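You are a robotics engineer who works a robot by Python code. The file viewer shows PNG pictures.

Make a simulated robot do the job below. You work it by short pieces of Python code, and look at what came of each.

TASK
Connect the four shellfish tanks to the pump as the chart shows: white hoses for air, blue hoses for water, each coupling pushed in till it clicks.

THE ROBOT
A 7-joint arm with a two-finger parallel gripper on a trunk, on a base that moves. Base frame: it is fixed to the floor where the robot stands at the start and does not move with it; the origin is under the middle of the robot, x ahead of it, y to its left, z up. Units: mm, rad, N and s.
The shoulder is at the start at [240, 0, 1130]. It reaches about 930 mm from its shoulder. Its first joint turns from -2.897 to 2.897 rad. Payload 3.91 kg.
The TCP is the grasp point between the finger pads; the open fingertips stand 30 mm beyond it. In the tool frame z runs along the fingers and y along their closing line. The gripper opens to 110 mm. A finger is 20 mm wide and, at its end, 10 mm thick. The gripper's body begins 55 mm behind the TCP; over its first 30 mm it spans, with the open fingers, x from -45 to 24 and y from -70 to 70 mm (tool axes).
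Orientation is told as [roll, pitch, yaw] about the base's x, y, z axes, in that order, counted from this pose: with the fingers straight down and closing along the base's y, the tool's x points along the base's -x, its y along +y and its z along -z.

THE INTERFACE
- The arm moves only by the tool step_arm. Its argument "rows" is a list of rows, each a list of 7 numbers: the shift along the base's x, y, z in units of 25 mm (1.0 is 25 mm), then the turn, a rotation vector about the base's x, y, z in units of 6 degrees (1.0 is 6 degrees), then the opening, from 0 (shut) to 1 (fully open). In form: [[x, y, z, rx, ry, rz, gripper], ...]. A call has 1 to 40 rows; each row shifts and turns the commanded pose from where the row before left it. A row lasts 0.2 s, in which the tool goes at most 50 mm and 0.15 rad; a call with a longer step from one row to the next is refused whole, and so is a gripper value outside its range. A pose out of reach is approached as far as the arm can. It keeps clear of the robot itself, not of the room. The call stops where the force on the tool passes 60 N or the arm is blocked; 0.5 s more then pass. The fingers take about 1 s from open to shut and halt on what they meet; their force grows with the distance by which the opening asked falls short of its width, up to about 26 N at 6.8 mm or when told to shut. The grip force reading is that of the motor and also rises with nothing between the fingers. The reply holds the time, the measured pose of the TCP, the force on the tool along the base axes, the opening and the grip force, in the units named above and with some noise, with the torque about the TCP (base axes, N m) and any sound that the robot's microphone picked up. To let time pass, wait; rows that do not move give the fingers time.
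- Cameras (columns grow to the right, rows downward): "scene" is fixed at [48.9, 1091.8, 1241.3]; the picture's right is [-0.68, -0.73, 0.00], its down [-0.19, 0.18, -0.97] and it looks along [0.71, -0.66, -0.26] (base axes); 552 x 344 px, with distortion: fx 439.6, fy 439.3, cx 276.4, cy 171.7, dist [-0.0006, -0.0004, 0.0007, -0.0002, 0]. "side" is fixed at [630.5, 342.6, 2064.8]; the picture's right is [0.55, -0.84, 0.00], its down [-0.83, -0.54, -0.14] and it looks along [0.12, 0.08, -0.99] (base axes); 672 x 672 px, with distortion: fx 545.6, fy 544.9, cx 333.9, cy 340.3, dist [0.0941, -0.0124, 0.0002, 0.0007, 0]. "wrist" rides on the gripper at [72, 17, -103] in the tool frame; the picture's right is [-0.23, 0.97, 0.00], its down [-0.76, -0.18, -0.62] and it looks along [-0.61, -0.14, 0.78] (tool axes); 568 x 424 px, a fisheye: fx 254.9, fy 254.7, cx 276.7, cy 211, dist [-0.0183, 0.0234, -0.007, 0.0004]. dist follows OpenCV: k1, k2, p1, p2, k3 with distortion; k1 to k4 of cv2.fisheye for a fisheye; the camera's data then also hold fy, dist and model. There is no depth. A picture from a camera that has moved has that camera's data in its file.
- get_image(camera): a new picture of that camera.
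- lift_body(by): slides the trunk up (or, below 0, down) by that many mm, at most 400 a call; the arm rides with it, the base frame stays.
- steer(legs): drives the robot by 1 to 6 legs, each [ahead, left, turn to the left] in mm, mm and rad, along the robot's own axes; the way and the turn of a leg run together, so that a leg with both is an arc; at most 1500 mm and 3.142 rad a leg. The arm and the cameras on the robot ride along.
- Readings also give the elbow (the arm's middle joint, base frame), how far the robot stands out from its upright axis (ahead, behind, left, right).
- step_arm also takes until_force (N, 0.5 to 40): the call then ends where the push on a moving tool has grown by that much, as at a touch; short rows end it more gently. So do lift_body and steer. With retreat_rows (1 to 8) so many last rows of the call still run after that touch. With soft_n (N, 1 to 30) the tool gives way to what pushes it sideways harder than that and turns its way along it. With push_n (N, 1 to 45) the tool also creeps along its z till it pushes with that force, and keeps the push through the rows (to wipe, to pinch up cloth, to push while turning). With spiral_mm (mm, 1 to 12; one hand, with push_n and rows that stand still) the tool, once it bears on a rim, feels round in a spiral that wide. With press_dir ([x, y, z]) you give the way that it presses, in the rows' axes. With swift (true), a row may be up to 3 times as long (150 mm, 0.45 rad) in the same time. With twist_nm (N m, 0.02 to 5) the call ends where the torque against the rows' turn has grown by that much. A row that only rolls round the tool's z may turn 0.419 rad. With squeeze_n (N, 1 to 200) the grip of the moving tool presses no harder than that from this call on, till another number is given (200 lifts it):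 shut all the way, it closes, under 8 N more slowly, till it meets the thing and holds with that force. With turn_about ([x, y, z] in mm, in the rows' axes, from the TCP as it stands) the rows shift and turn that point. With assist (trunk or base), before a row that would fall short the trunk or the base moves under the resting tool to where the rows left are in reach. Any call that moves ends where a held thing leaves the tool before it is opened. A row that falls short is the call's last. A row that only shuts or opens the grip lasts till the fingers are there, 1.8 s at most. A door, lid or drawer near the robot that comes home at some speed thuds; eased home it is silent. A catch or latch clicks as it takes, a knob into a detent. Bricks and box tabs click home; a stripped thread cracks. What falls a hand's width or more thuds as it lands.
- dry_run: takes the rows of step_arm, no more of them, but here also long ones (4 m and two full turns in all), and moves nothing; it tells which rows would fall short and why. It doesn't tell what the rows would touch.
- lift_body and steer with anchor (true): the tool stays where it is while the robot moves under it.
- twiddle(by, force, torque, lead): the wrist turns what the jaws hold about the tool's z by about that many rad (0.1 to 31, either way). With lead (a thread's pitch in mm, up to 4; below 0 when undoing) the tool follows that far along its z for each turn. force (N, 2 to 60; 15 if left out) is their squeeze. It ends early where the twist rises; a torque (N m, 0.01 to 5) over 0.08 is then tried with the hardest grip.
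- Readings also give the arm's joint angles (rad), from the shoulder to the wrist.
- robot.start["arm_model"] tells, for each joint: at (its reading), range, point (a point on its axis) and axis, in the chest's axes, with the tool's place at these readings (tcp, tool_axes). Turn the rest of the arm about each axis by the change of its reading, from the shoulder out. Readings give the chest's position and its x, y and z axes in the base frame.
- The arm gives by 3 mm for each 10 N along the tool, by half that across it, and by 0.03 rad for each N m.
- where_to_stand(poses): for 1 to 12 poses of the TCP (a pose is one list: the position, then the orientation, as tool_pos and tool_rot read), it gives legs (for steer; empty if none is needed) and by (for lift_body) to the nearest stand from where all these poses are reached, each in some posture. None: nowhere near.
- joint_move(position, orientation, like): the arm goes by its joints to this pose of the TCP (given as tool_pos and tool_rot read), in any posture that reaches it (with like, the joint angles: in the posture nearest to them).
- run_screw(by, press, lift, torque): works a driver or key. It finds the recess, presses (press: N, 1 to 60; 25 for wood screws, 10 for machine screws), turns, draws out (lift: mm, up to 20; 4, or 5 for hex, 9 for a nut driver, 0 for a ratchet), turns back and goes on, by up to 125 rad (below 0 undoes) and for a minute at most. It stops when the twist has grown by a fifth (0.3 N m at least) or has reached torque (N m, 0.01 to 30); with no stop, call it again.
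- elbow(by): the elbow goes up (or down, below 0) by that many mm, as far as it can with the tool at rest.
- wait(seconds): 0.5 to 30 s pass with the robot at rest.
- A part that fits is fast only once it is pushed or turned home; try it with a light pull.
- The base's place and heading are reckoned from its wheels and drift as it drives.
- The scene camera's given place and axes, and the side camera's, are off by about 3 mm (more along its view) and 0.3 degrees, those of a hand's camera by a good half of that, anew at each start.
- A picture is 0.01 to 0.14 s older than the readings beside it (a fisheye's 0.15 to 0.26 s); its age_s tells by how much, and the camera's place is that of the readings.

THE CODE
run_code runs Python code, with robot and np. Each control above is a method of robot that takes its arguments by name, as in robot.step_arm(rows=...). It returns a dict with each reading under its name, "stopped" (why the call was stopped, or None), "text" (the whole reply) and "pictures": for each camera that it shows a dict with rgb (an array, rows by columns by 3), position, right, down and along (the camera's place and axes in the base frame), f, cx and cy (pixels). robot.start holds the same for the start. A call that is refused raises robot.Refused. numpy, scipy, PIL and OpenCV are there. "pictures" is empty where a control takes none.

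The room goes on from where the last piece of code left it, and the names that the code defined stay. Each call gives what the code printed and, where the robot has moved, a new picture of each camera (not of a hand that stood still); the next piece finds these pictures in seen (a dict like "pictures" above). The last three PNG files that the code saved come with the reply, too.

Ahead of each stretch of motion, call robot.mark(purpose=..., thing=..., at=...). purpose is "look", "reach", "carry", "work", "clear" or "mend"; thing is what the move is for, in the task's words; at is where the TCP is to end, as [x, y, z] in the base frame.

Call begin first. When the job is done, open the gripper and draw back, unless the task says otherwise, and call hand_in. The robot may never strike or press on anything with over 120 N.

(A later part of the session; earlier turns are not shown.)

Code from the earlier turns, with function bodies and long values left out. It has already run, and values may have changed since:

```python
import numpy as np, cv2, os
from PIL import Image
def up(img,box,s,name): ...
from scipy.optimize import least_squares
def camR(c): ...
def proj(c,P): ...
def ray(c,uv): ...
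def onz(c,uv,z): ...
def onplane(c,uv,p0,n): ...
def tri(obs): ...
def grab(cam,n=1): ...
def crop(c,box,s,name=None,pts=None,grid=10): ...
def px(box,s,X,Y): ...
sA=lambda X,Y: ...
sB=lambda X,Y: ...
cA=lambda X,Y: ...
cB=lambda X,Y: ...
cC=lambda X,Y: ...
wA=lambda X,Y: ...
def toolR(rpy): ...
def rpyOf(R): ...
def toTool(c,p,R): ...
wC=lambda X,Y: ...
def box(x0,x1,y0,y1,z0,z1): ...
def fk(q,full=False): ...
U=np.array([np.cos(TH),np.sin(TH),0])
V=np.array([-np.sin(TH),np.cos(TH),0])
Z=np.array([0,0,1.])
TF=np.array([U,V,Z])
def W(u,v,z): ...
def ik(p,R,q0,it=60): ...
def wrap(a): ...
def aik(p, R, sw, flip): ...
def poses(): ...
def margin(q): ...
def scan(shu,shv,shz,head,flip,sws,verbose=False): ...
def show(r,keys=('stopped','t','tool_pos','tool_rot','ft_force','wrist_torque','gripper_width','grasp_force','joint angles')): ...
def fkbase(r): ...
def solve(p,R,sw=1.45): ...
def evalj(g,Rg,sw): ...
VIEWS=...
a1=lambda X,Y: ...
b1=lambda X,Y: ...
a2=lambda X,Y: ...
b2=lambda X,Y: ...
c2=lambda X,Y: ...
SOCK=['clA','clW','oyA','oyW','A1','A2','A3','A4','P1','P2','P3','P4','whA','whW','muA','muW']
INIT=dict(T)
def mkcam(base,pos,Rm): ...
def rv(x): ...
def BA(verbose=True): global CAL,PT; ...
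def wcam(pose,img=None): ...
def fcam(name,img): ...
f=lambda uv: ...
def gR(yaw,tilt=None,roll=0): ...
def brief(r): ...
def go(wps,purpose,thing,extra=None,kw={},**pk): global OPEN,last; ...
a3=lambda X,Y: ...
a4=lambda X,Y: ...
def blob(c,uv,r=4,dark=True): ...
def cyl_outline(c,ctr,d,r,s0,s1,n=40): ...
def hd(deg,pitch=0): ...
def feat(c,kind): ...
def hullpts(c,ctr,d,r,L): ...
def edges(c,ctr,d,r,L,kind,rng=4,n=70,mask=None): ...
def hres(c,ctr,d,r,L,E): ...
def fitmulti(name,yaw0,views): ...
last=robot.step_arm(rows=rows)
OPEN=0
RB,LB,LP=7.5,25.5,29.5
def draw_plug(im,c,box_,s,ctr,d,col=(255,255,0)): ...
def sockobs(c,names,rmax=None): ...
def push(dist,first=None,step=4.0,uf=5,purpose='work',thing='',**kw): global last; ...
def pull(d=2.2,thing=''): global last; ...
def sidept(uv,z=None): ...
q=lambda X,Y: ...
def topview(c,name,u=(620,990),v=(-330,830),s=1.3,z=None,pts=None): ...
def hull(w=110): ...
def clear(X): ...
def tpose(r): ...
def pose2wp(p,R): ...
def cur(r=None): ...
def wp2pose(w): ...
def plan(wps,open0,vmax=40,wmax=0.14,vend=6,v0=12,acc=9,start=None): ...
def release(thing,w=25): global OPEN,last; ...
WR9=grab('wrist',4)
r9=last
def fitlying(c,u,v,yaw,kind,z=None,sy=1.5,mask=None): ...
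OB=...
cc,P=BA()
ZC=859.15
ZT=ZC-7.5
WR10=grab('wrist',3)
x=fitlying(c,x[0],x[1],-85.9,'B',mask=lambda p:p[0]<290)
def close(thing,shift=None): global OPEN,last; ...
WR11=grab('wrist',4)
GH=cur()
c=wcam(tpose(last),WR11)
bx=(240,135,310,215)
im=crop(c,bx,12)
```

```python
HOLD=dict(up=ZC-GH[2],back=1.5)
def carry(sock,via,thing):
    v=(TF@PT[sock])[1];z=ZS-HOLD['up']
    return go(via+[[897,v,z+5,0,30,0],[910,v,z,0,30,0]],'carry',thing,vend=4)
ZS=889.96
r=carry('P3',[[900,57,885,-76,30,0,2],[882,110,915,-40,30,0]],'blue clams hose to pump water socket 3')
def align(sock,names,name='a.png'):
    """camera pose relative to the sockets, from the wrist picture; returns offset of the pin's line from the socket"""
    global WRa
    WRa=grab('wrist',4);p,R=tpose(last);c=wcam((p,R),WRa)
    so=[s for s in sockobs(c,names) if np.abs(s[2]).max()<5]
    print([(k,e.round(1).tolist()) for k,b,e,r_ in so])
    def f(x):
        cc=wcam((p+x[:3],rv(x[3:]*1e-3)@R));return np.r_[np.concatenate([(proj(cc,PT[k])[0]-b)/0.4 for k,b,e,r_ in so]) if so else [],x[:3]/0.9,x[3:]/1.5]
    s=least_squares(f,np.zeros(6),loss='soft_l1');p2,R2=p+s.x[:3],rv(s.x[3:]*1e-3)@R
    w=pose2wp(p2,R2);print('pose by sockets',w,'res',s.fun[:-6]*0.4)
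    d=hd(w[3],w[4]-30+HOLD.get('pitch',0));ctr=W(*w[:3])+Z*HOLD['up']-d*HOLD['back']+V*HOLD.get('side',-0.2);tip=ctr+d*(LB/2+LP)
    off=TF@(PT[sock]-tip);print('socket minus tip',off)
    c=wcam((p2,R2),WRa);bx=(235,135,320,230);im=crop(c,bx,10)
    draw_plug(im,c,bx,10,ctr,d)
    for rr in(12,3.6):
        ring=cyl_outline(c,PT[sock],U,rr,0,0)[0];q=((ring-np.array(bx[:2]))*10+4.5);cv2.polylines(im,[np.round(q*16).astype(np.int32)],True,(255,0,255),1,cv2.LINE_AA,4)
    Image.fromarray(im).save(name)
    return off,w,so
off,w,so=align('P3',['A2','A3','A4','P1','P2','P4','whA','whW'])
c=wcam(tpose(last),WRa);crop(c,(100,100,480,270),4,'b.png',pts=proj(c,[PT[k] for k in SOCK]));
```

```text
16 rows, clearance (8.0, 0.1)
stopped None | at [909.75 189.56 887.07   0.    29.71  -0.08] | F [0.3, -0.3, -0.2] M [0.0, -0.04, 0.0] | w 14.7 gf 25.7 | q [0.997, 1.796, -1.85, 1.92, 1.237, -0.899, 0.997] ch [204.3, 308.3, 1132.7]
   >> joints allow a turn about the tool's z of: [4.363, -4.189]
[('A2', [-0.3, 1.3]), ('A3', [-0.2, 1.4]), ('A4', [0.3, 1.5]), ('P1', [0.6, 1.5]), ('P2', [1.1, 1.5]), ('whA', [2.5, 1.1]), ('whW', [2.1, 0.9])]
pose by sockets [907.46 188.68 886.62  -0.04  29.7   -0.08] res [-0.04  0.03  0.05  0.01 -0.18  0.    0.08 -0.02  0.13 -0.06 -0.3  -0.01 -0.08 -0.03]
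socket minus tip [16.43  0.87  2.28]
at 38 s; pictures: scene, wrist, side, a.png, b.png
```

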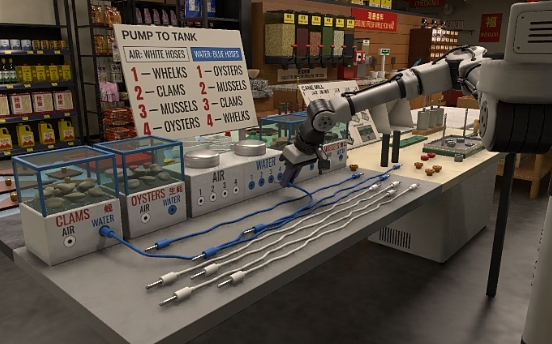

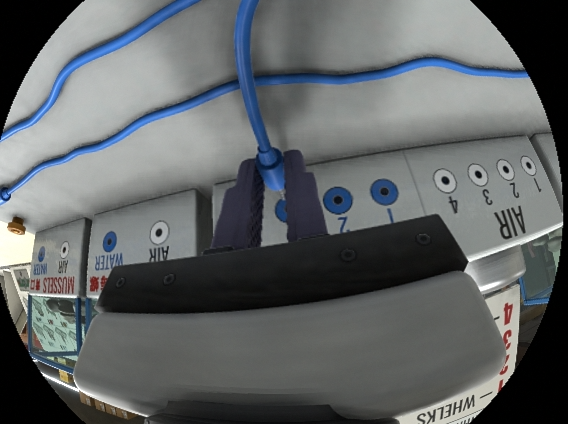

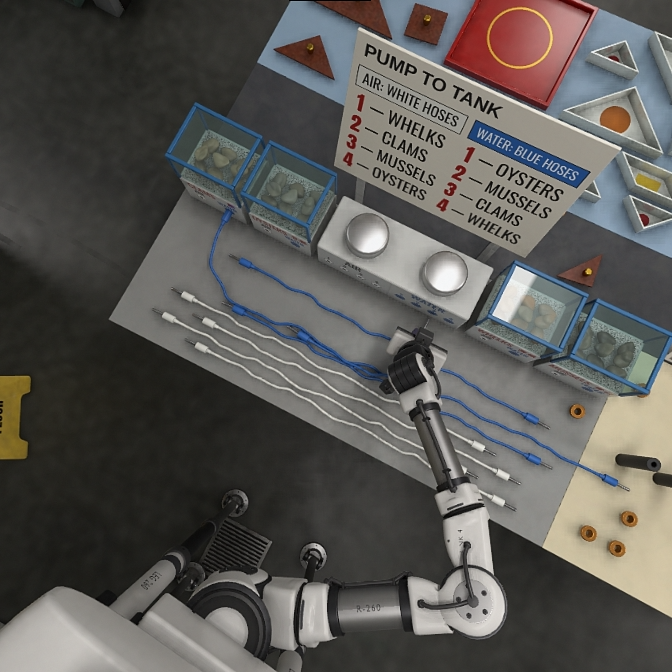

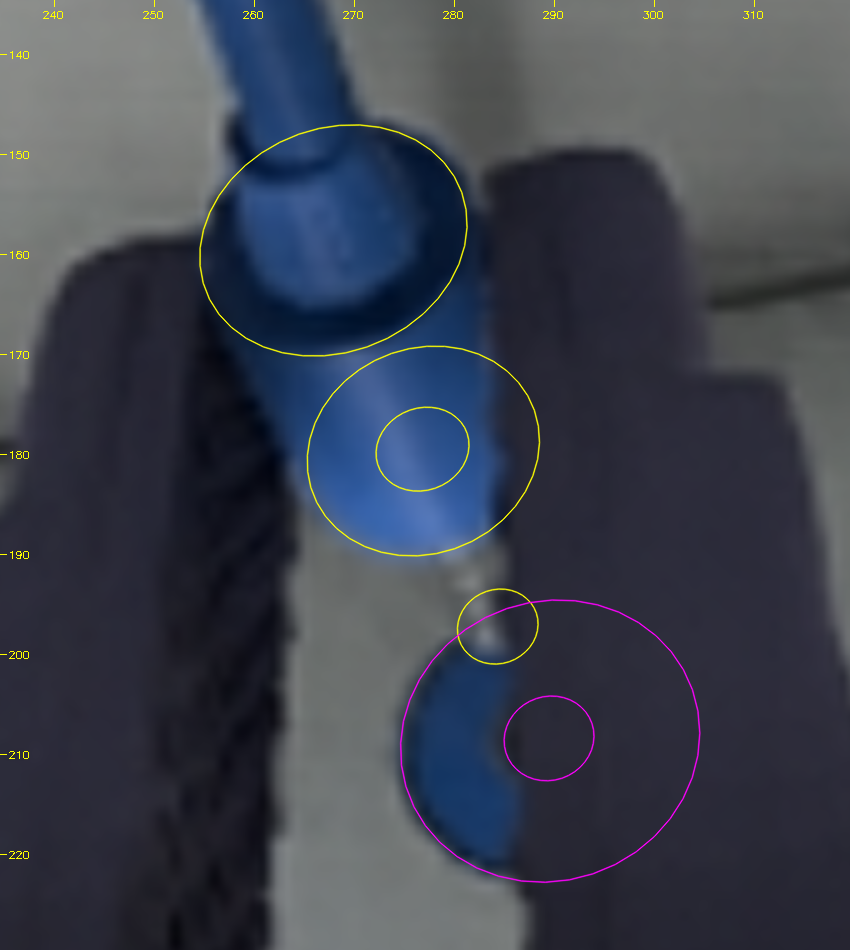

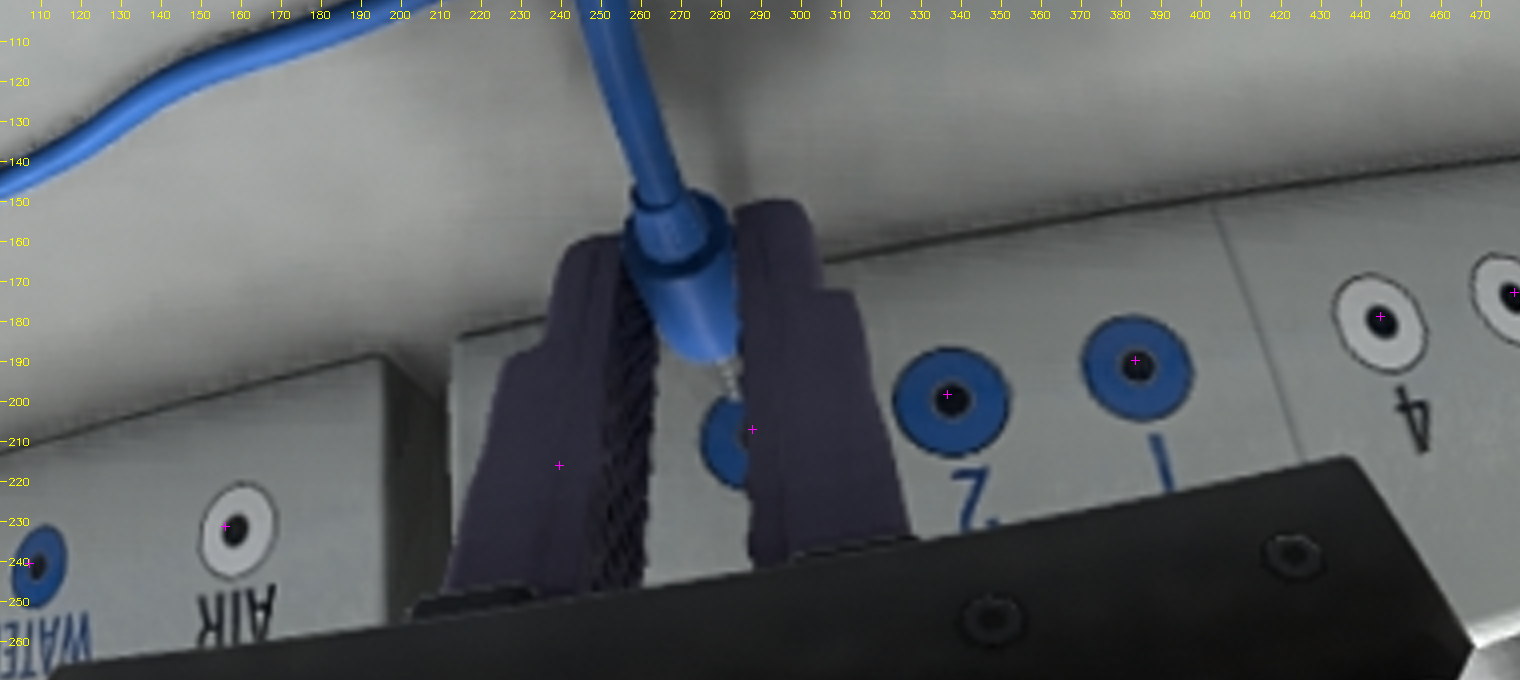

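```python
def plug(off,thing):
    first=V*off[1]+Z*off[2]
    r=push(off[0]+7,first=first,uf=4,step=4.5,thing=thing)
    if r['stopped']: print('BLOCKED at entry');return False
    r=push(28,step=3.5,uf=14,thing=thing)
    ok='snap' in r['text'] or 'click' in r['text']
    if not ok: print('NO CLICK');return False
    u0=cur()[0];pull(2.8,thing);print('moved back',u0-cur()[0]);return True
ok=plug(off,'blue clams hose coupling in pump water socket 3')
SDn=grab('side',4);topview(fcam('side',SDn),'a.png')
WRn=grab('wrist',2);crop(WRn,(230,130,320,230),7,'b.png');
```

```text
stopped stopped in row 6: the force on the tool changed by as much as was asked; the commanded pose now lies on the row's line, as far along as the tool got | at [925.36 189.66 889.2   -0.03  29.78  -0.16] | F [-0.1, -1.0, 0.5] M [0.0, -0.06, -0.04] | w 14.7 gf 26.2 | q [0.967, 1.784, -1.843, 1.868, 1.257, -0.908, 0.965] ch [204.2, 308.3, 1132.7]
   >> joints allow a turn about the tool's z of: [4.363, -4.014]
   >> stopped in row 6: the force on the tool changed by as much as was asked; the commanded pose now lies on the row's line, as far along as the tool got
   F table [-0.2  -0.98  0.5 ]
BLOCKED at entry
at 39 s; pictures: scene, wrist, side, a.png, b.png
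```

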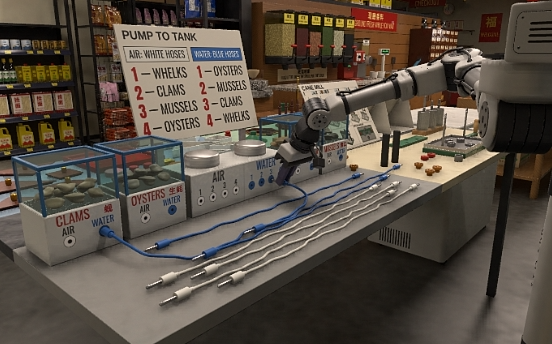

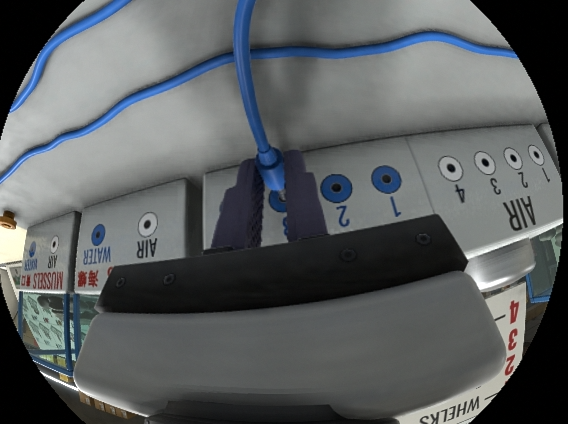

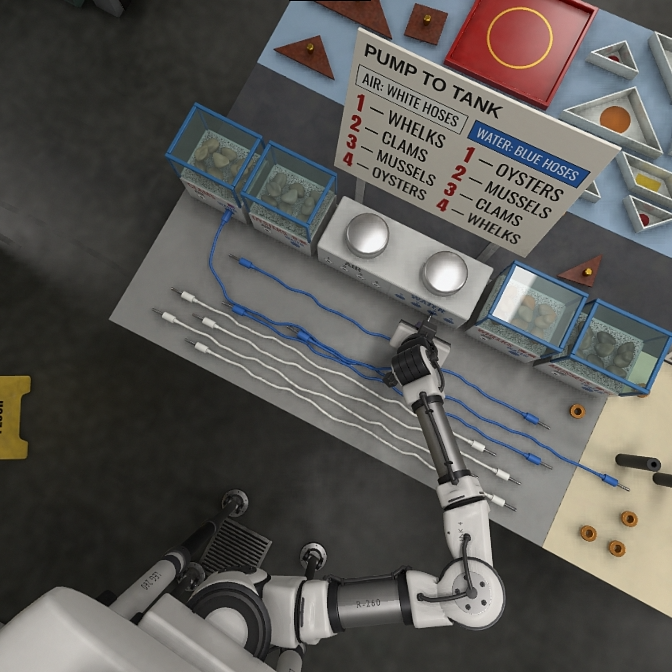

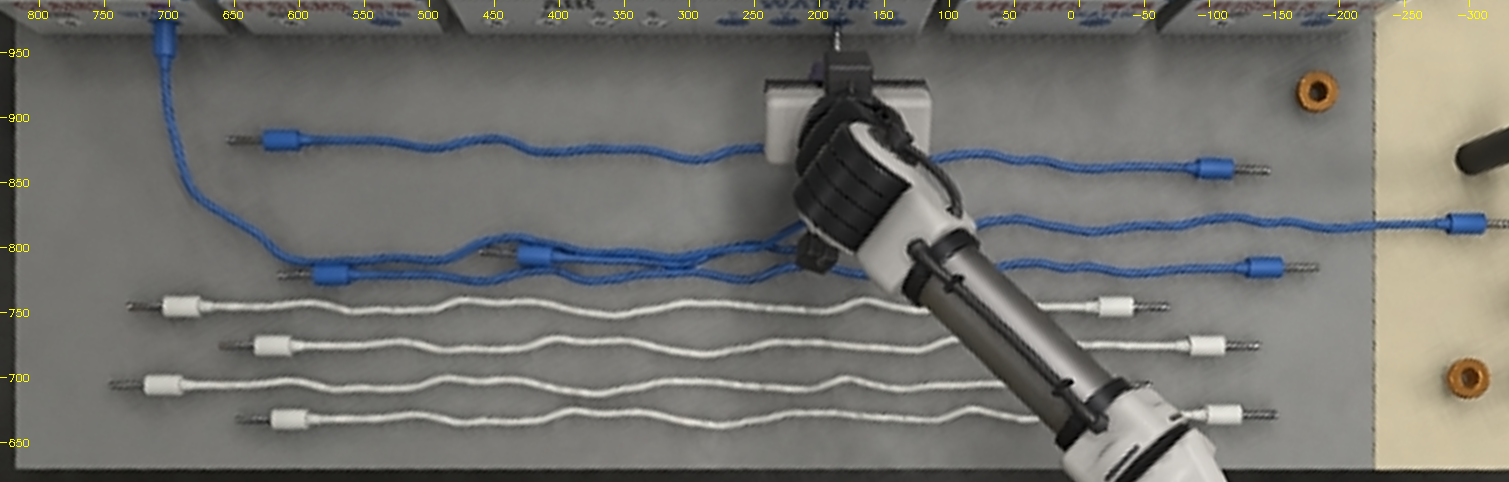

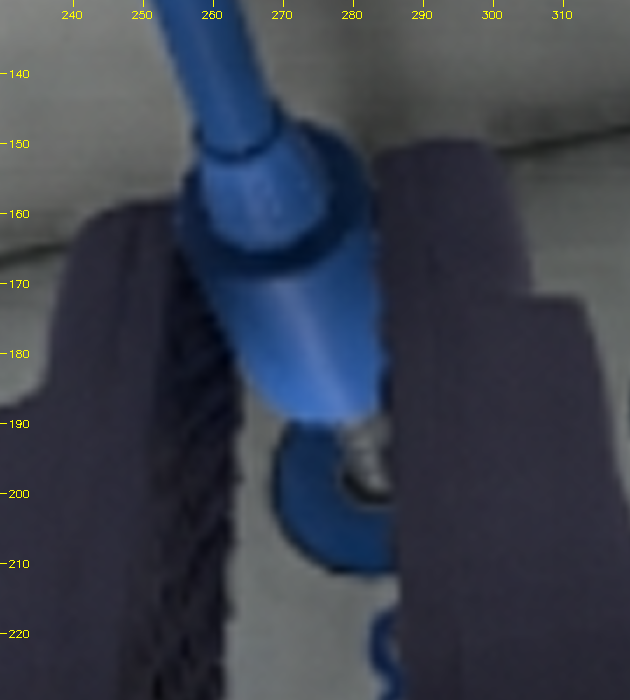

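```python
off,w,so=align('P3',['A2','A3','A4','P1','P2','whA','whW'])
crop(WRa,(262,178,302,218),22,'b.png',grid=5)
crop(WRa,(315,168,360,210),20,'c.png',grid=5)
```

```text
[('A2', [-0.2, 0.1]), ('A3', [-0.3, 0.1]), ('A4', [-0.0, 0.2]), ('P1', [-0.2, 0.4]), ('P2', [-0.2, 0.4]), ('whA', [0.9, 0.4]), ('whW', [0.6, 0.5])]
pose by sockets [924.67 189.65 889.16  -0.09  29.78  -0.13] res [-0.07  0.06  0.06  0.09 -0.18  0.05  0.07 -0.06  0.24 -0.02 -0.31 -0.03 -0.03 -0.12]
socket minus tip [-0.78 -0.08 -0.32]
at 39 s; pictures: a.png, b.png, c.png
```

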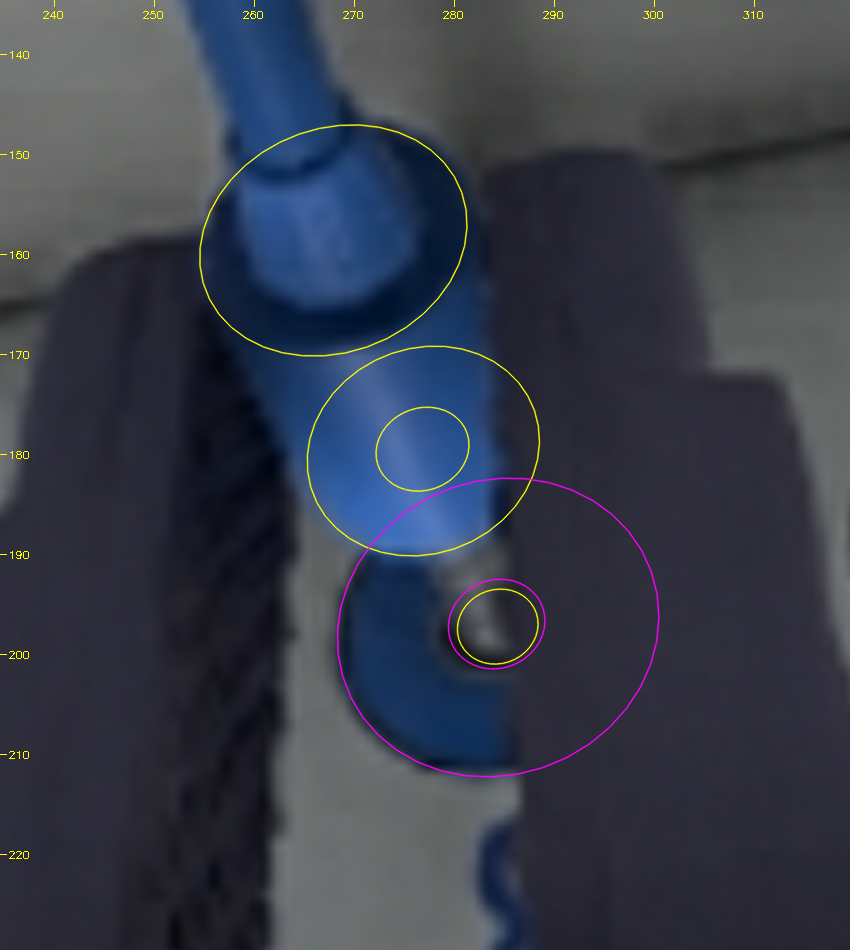

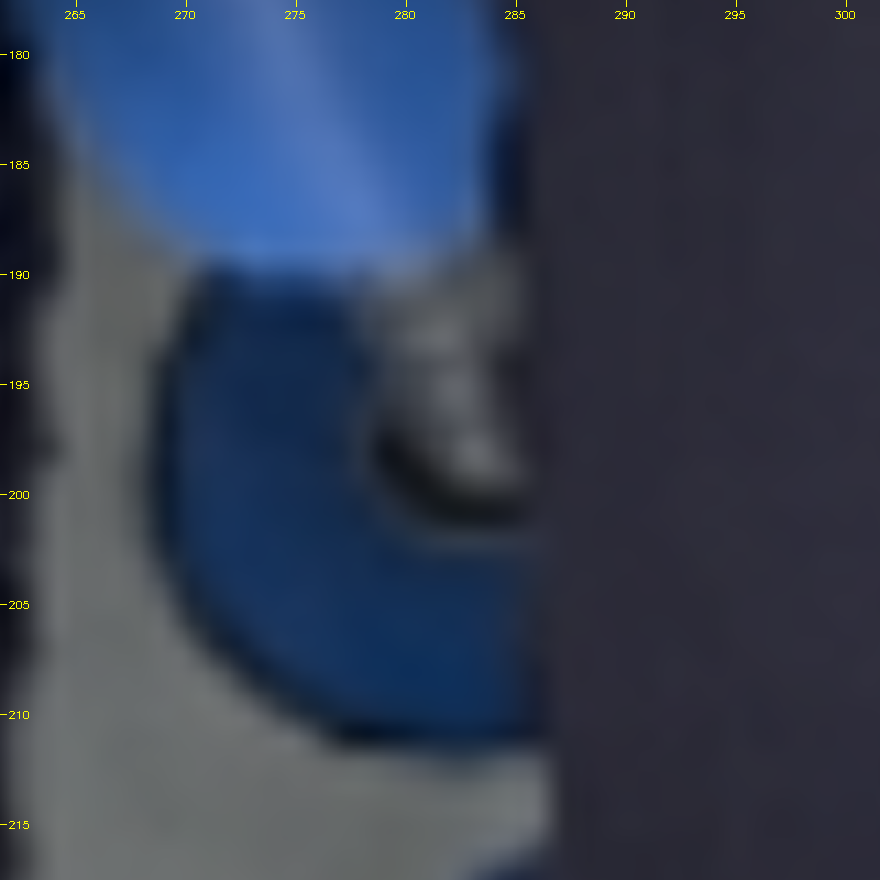

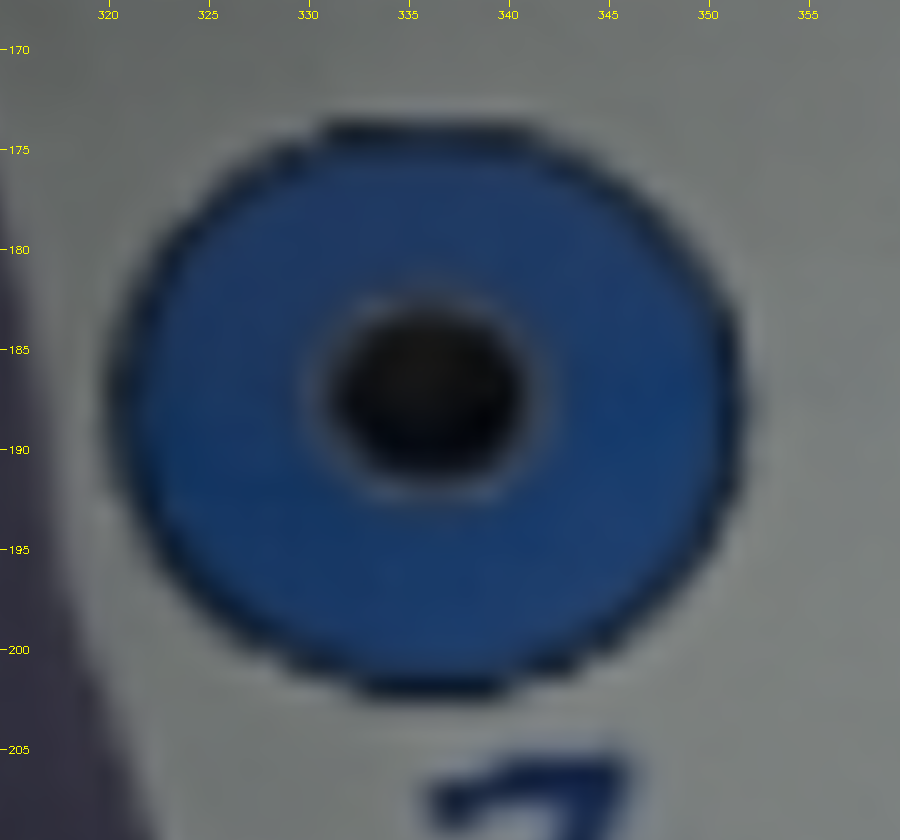

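```python
th='blue clams hose coupling in pump water socket 3'
rows=[[*map(float,(-V*0.6+Z*0.6)/25),0,0,0,0]]+[[*map(float,U*2.5/25),0,0,0,0]]*4
robot.mark(purpose='work',thing=th,at=[float(a) for a in tpose(last)[0]+U*10])
last=robot.step_arm(rows=rows,until_force=5);brief(last)
off,w,so=align('P3',['A2','A3','A4','P1','P2','whA','whW'])
```

```text
stopped None | at [933.84 190.01 889.66  -0.08  29.69  -0.15] | F [-1.9, -0.7, 1.0] M [0.01, -0.01, -0.04] | w 14.7 gf 26.4 | q [0.949, 1.777, -1.84, 1.833, 1.272, -0.911, 0.942] ch [204.0, 308.3, 1132.8]
   >> joints allow a turn about the tool's z of: [4.363, -4.014]
[('A2', [-0.2, 0.1]), ('A3', [-0.3, 0.1]), ('A4', [0.2, 0.2]), ('P1', [0.4, 0.3]), ('P2', [0.7, 0.5]), ('whA', [2.1, 0.3]), ('whW', [1.6, 0.3])]
pose by sockets [932.5  189.35 889.9   -0.16  29.69  -0.11] res [-0.07  0.09  0.11  0.11 -0.17  0.06  0.06 -0.01  0.15 -0.13 -0.41 -0.06 -0.05 -0.04]
socket minus tip [-8.61  0.28 -1.  ]
at 41 s; pictures: scene, wrist, side, a.png
```

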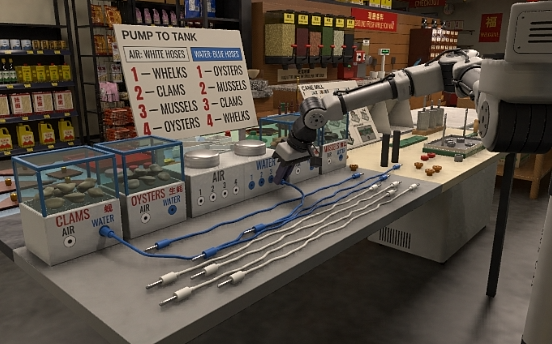

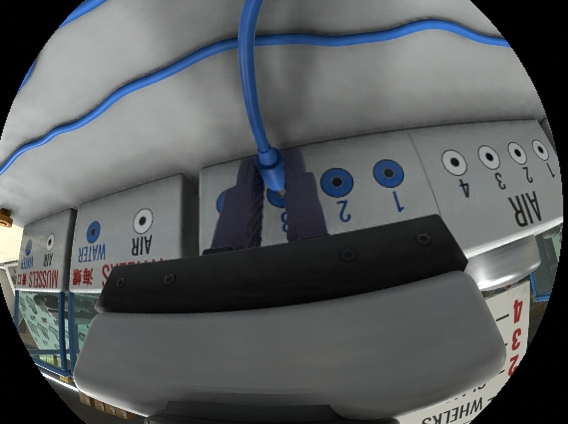

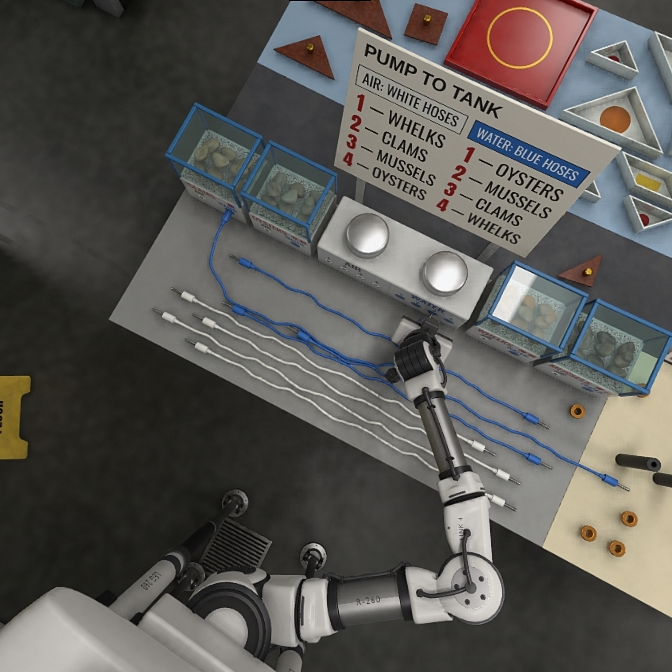

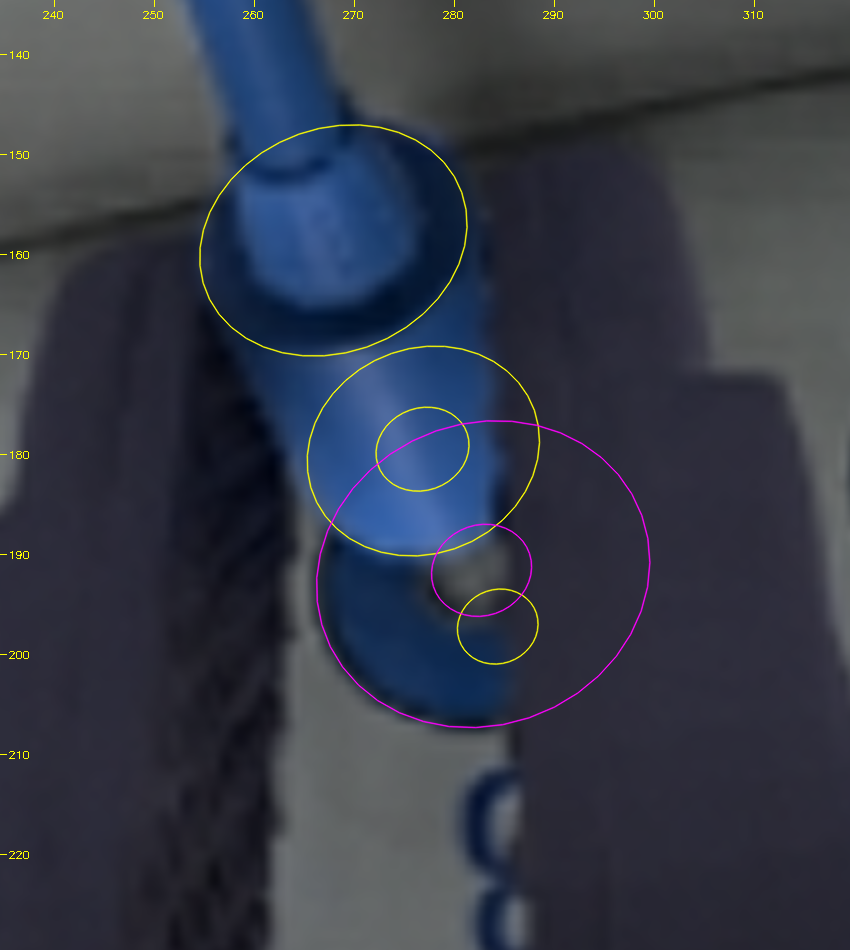

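```python
def home(thing,d=27):
    r=push(d,step=3.5,uf=14,thing=thing)
    if not('snap' in r['text'] or 'click' in r['text']): print('NO CLICK');return False
    u0=cur()[0];pull(2.8,thing);print('moved back',u0-cur()[0]);return True
home(th,26)
off,w,so=align('P3',['A2','A3','A4','P1','P2','whA','whW'])
SDn=grab('side',4);topview(fcam('side',SDn),'b.png');
```

```text
stopped stopped in row 8: the force on the tool changed by as much as was asked; the commanded pose now lies on the row's line, as far along as the tool got | at [953.05 189.61 889.67  -0.12  29.55  -0.2 ] | F [-3.4, -2.0, 1.4] M [-0.04, 0.09, -0.04] | w 14.7 gf 25.6 | q [0.911, 1.754, -1.833, 1.761, 1.29, -0.922, 0.901] ch [204.0, 308.3, 1132.8]
   >> joints allow a turn about the tool's z of: [4.189, -3.84]
   >> heard: snap
   >> stopped in row 8: the force on the tool changed by as much as was asked; the commanded pose now lies on the row's line, as far along as the tool got
   F table [-3.58 -1.65  1.4 ]
stopped None | at [953.19 189.72 889.49  -0.04  29.88  -0.04] | F [4.5, -0.4, -1.1] M [0.01, -0.01, -0.03] | w 14.7 gf 26.1 | q [0.915, 1.752, -1.831, 1.765, 1.285, -0.918, 0.902] ch [204.5, 308.3, 1132.7]
   >> mean force: [3.05, 0.23, -0.77]
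   >> joints allow a turn about the tool's z of: [4.189, -4.014]
moved back -0.1387873503128958
[('A2', [0.8, 0.2]), ('A3', [0.4, 0.5]), ('A4', [0.7, 0.5]), ('P1', [0.6, 0.5]), ('P2', [0.5, 0.5]), ('whA', [1.4, 0.0]), ('whW', [0.9, 0.2])]
pose by sockets [952.71 189.21 889.35  -0.12  29.87  -0.09] res [-0.42  0.23  0.09 -0.05 -0.2  -0.08  0.06 -0.07  0.33 -0.08 -0.4   0.17 -0.03 -0.01]
socket minus tip [-28.82   0.39  -0.58]
at 44 s; pictures: scene, wrist, side, a.png, b.png
```

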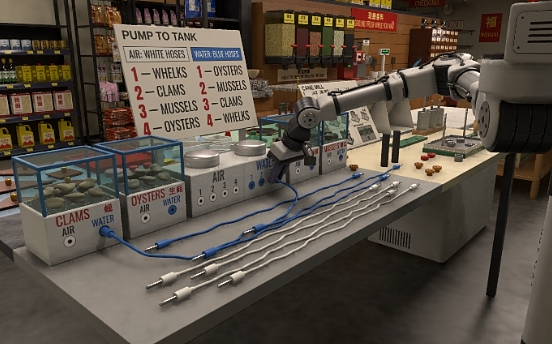

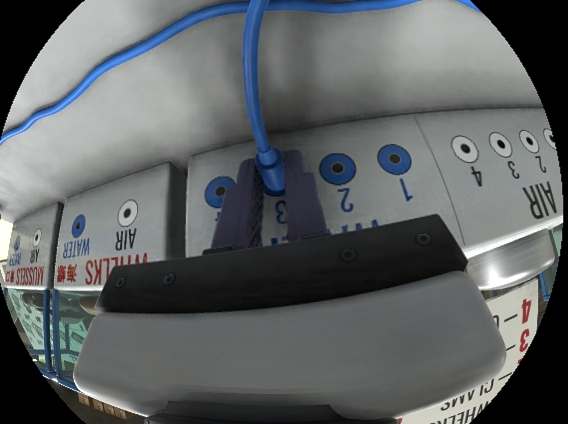

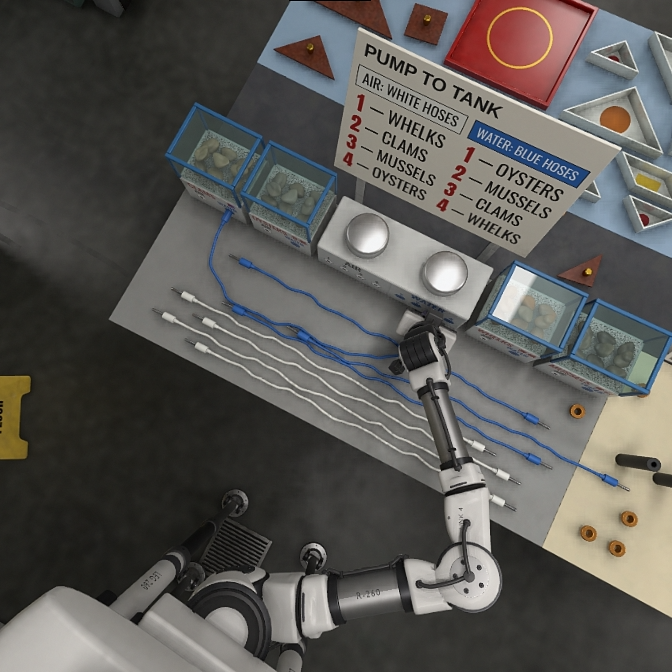

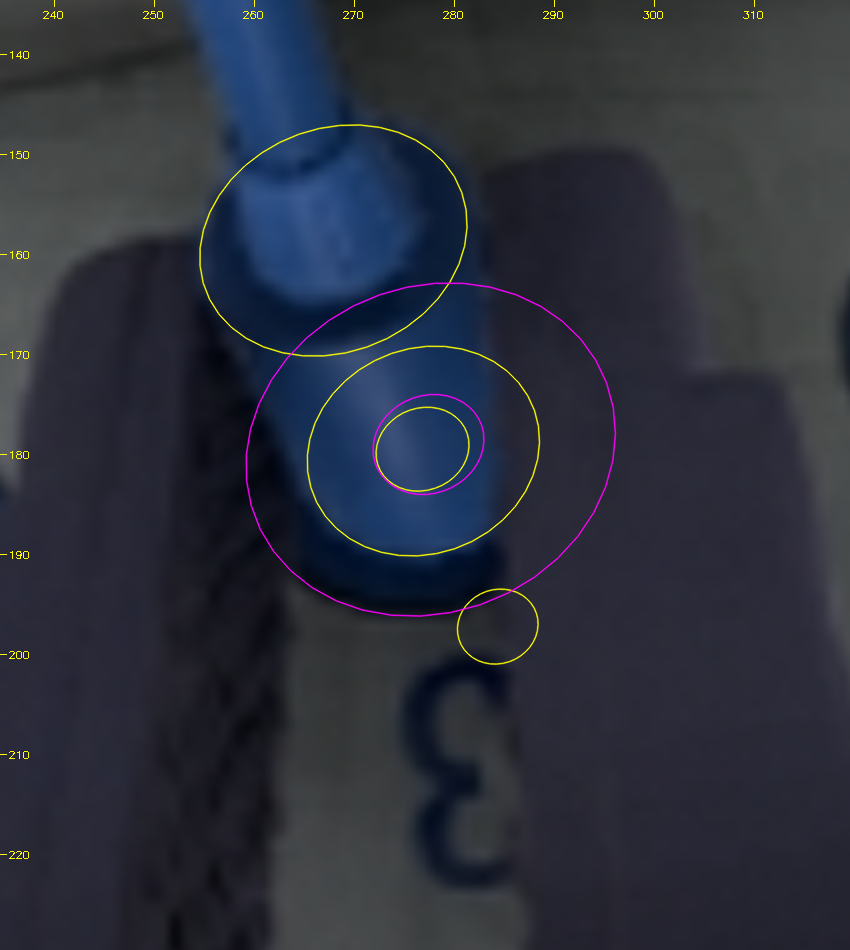

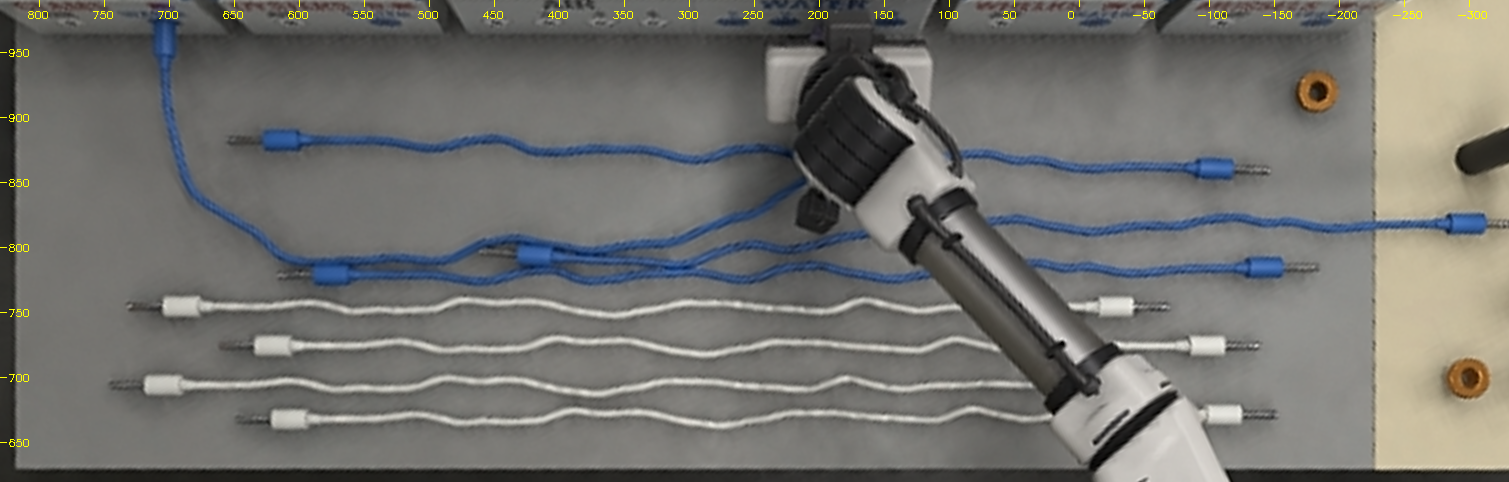

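```python
SDn=grab('side',8);SCn=grab('scene',8)
topview(fcam('side',SDn),'a.png',u=(720,850),v=(330,660),s=4.5)
crop(fcam('scene',SCn),(170,205,310,280),10,'b.png')
topview(fcam('side',SDn),'c.png',u=(620,990),v=(-560,-50),s=2.4);
```

```text
at 44 s; pictures: a.png, b.png, c.png
```

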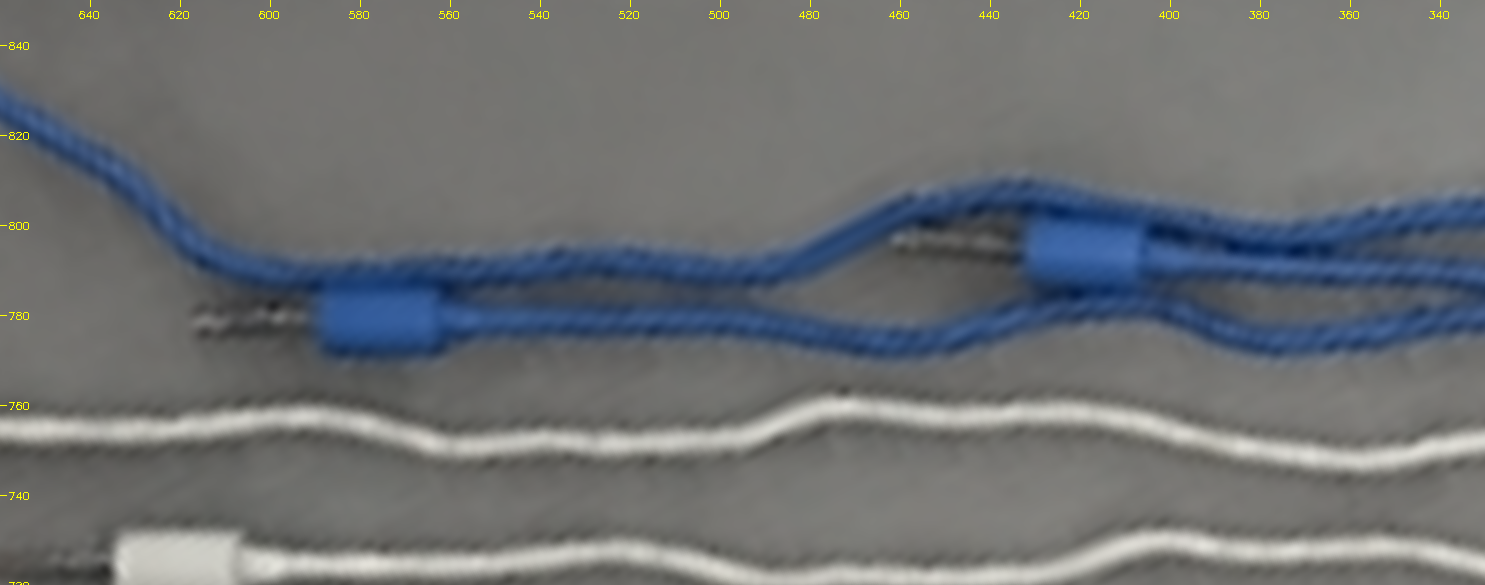

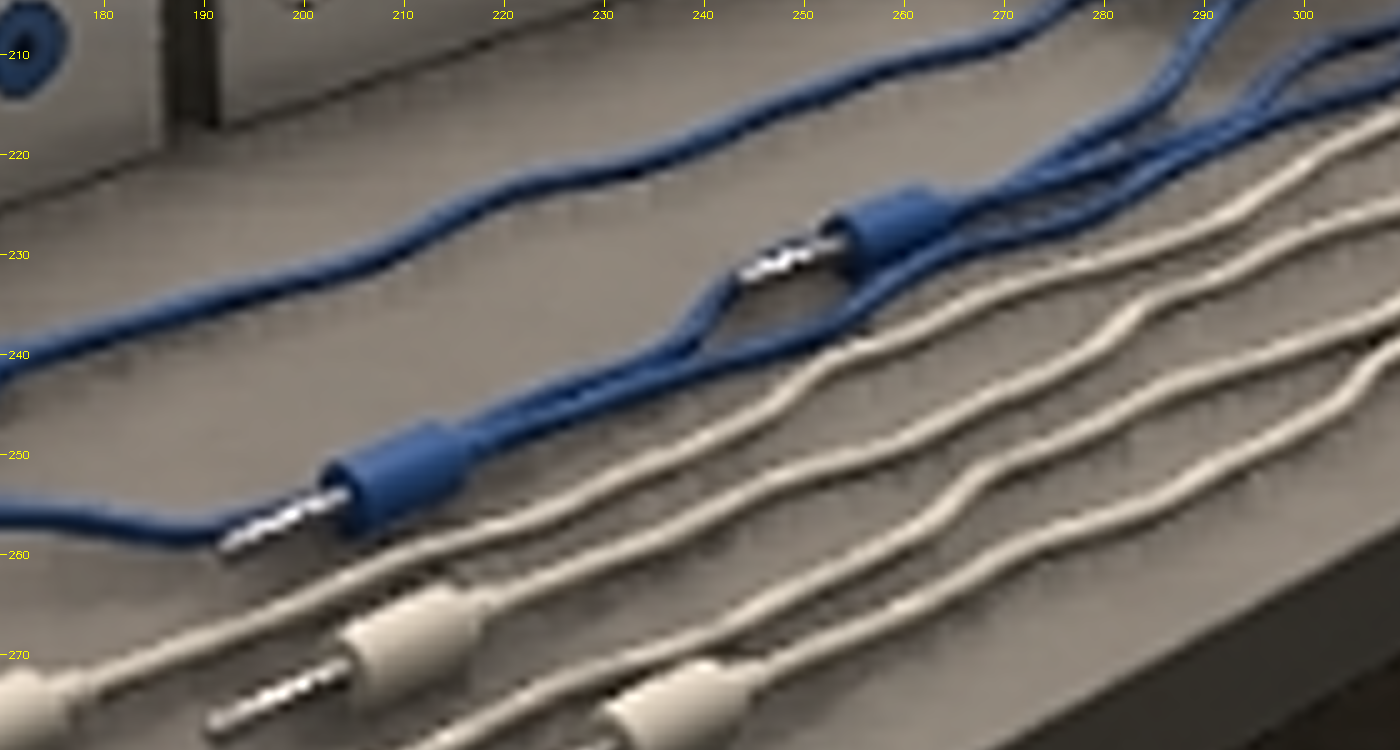

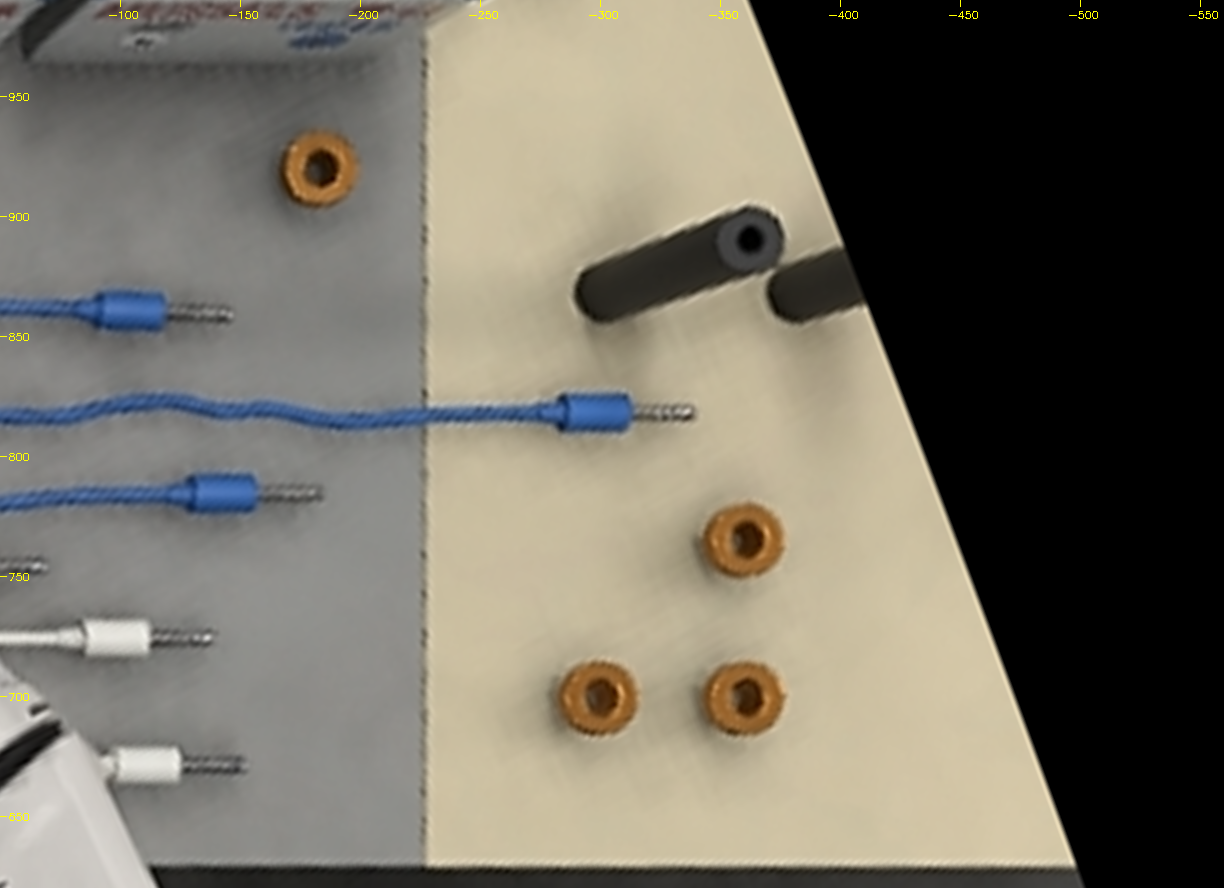

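```python
release('blue clams hose coupling in pump water socket 3')
s=cur()
wps=[[s[0]-14,s[1],s[2]+30,0,30,22],[870,270,940,35,30,20],[795,416,900,85,30,20],[793.5,419,884,87,30,20]]
rows,X=plan(wps,OPEN);print(len(rows),clear(X),robot.dry_run(rows=rows)['text'])
r=go(wps,'reach','left coupling of the blue whelks hose')
WRn=grab('wrist',4);c=wcam(tpose(last),WRn)
x=fitlying(c,793.5,419,87,'B')
bx=(190,30,350,230);im=crop(c,bx,6);draw_plug(im,c,bx,6,W(x[0],x[1],ZC),hd(x[2]));Image.fromarray(im).save('a.png')
```

```text
stopped None | at [950.97 190.3  889.16  -0.05  29.92  -0.04] | F [0.0, -0.3, 0.4] M [-0.02, 0.0, 0.02] | w 24.5 gf 0.0 | q [0.918, 1.754, -1.831, 1.773, 1.281, -0.918, 0.909] ch [204.3, 308.3, 1132.7]
   >> mean force: [2.05, 0.02, -0.62]
   >> joints allow a turn about the tool's z of: [4.189, -4.014]
17 (6.7, 27.4) every row is in reach
17 rows, clearance (6.7, 27.4)
stopped None | at [794.52 418.78 883.74  87.02  29.96   0.16] | F [0.1, -0.2, 0.6] M [-0.01, 0.03, 0.0] | w 20.5 gf 0.1 | q [0.822, 1.581, -1.693, 1.969, 1.808, -0.998, -0.565] ch [205.2, 308.5, 1129.6]
   >> joints allow a turn about the tool's z of: [4.014, -2.443]
fit [793.7  414.84  86.87] rms 0.95 48
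at 49 s; pictures: scene, wrist, side, a.png
```

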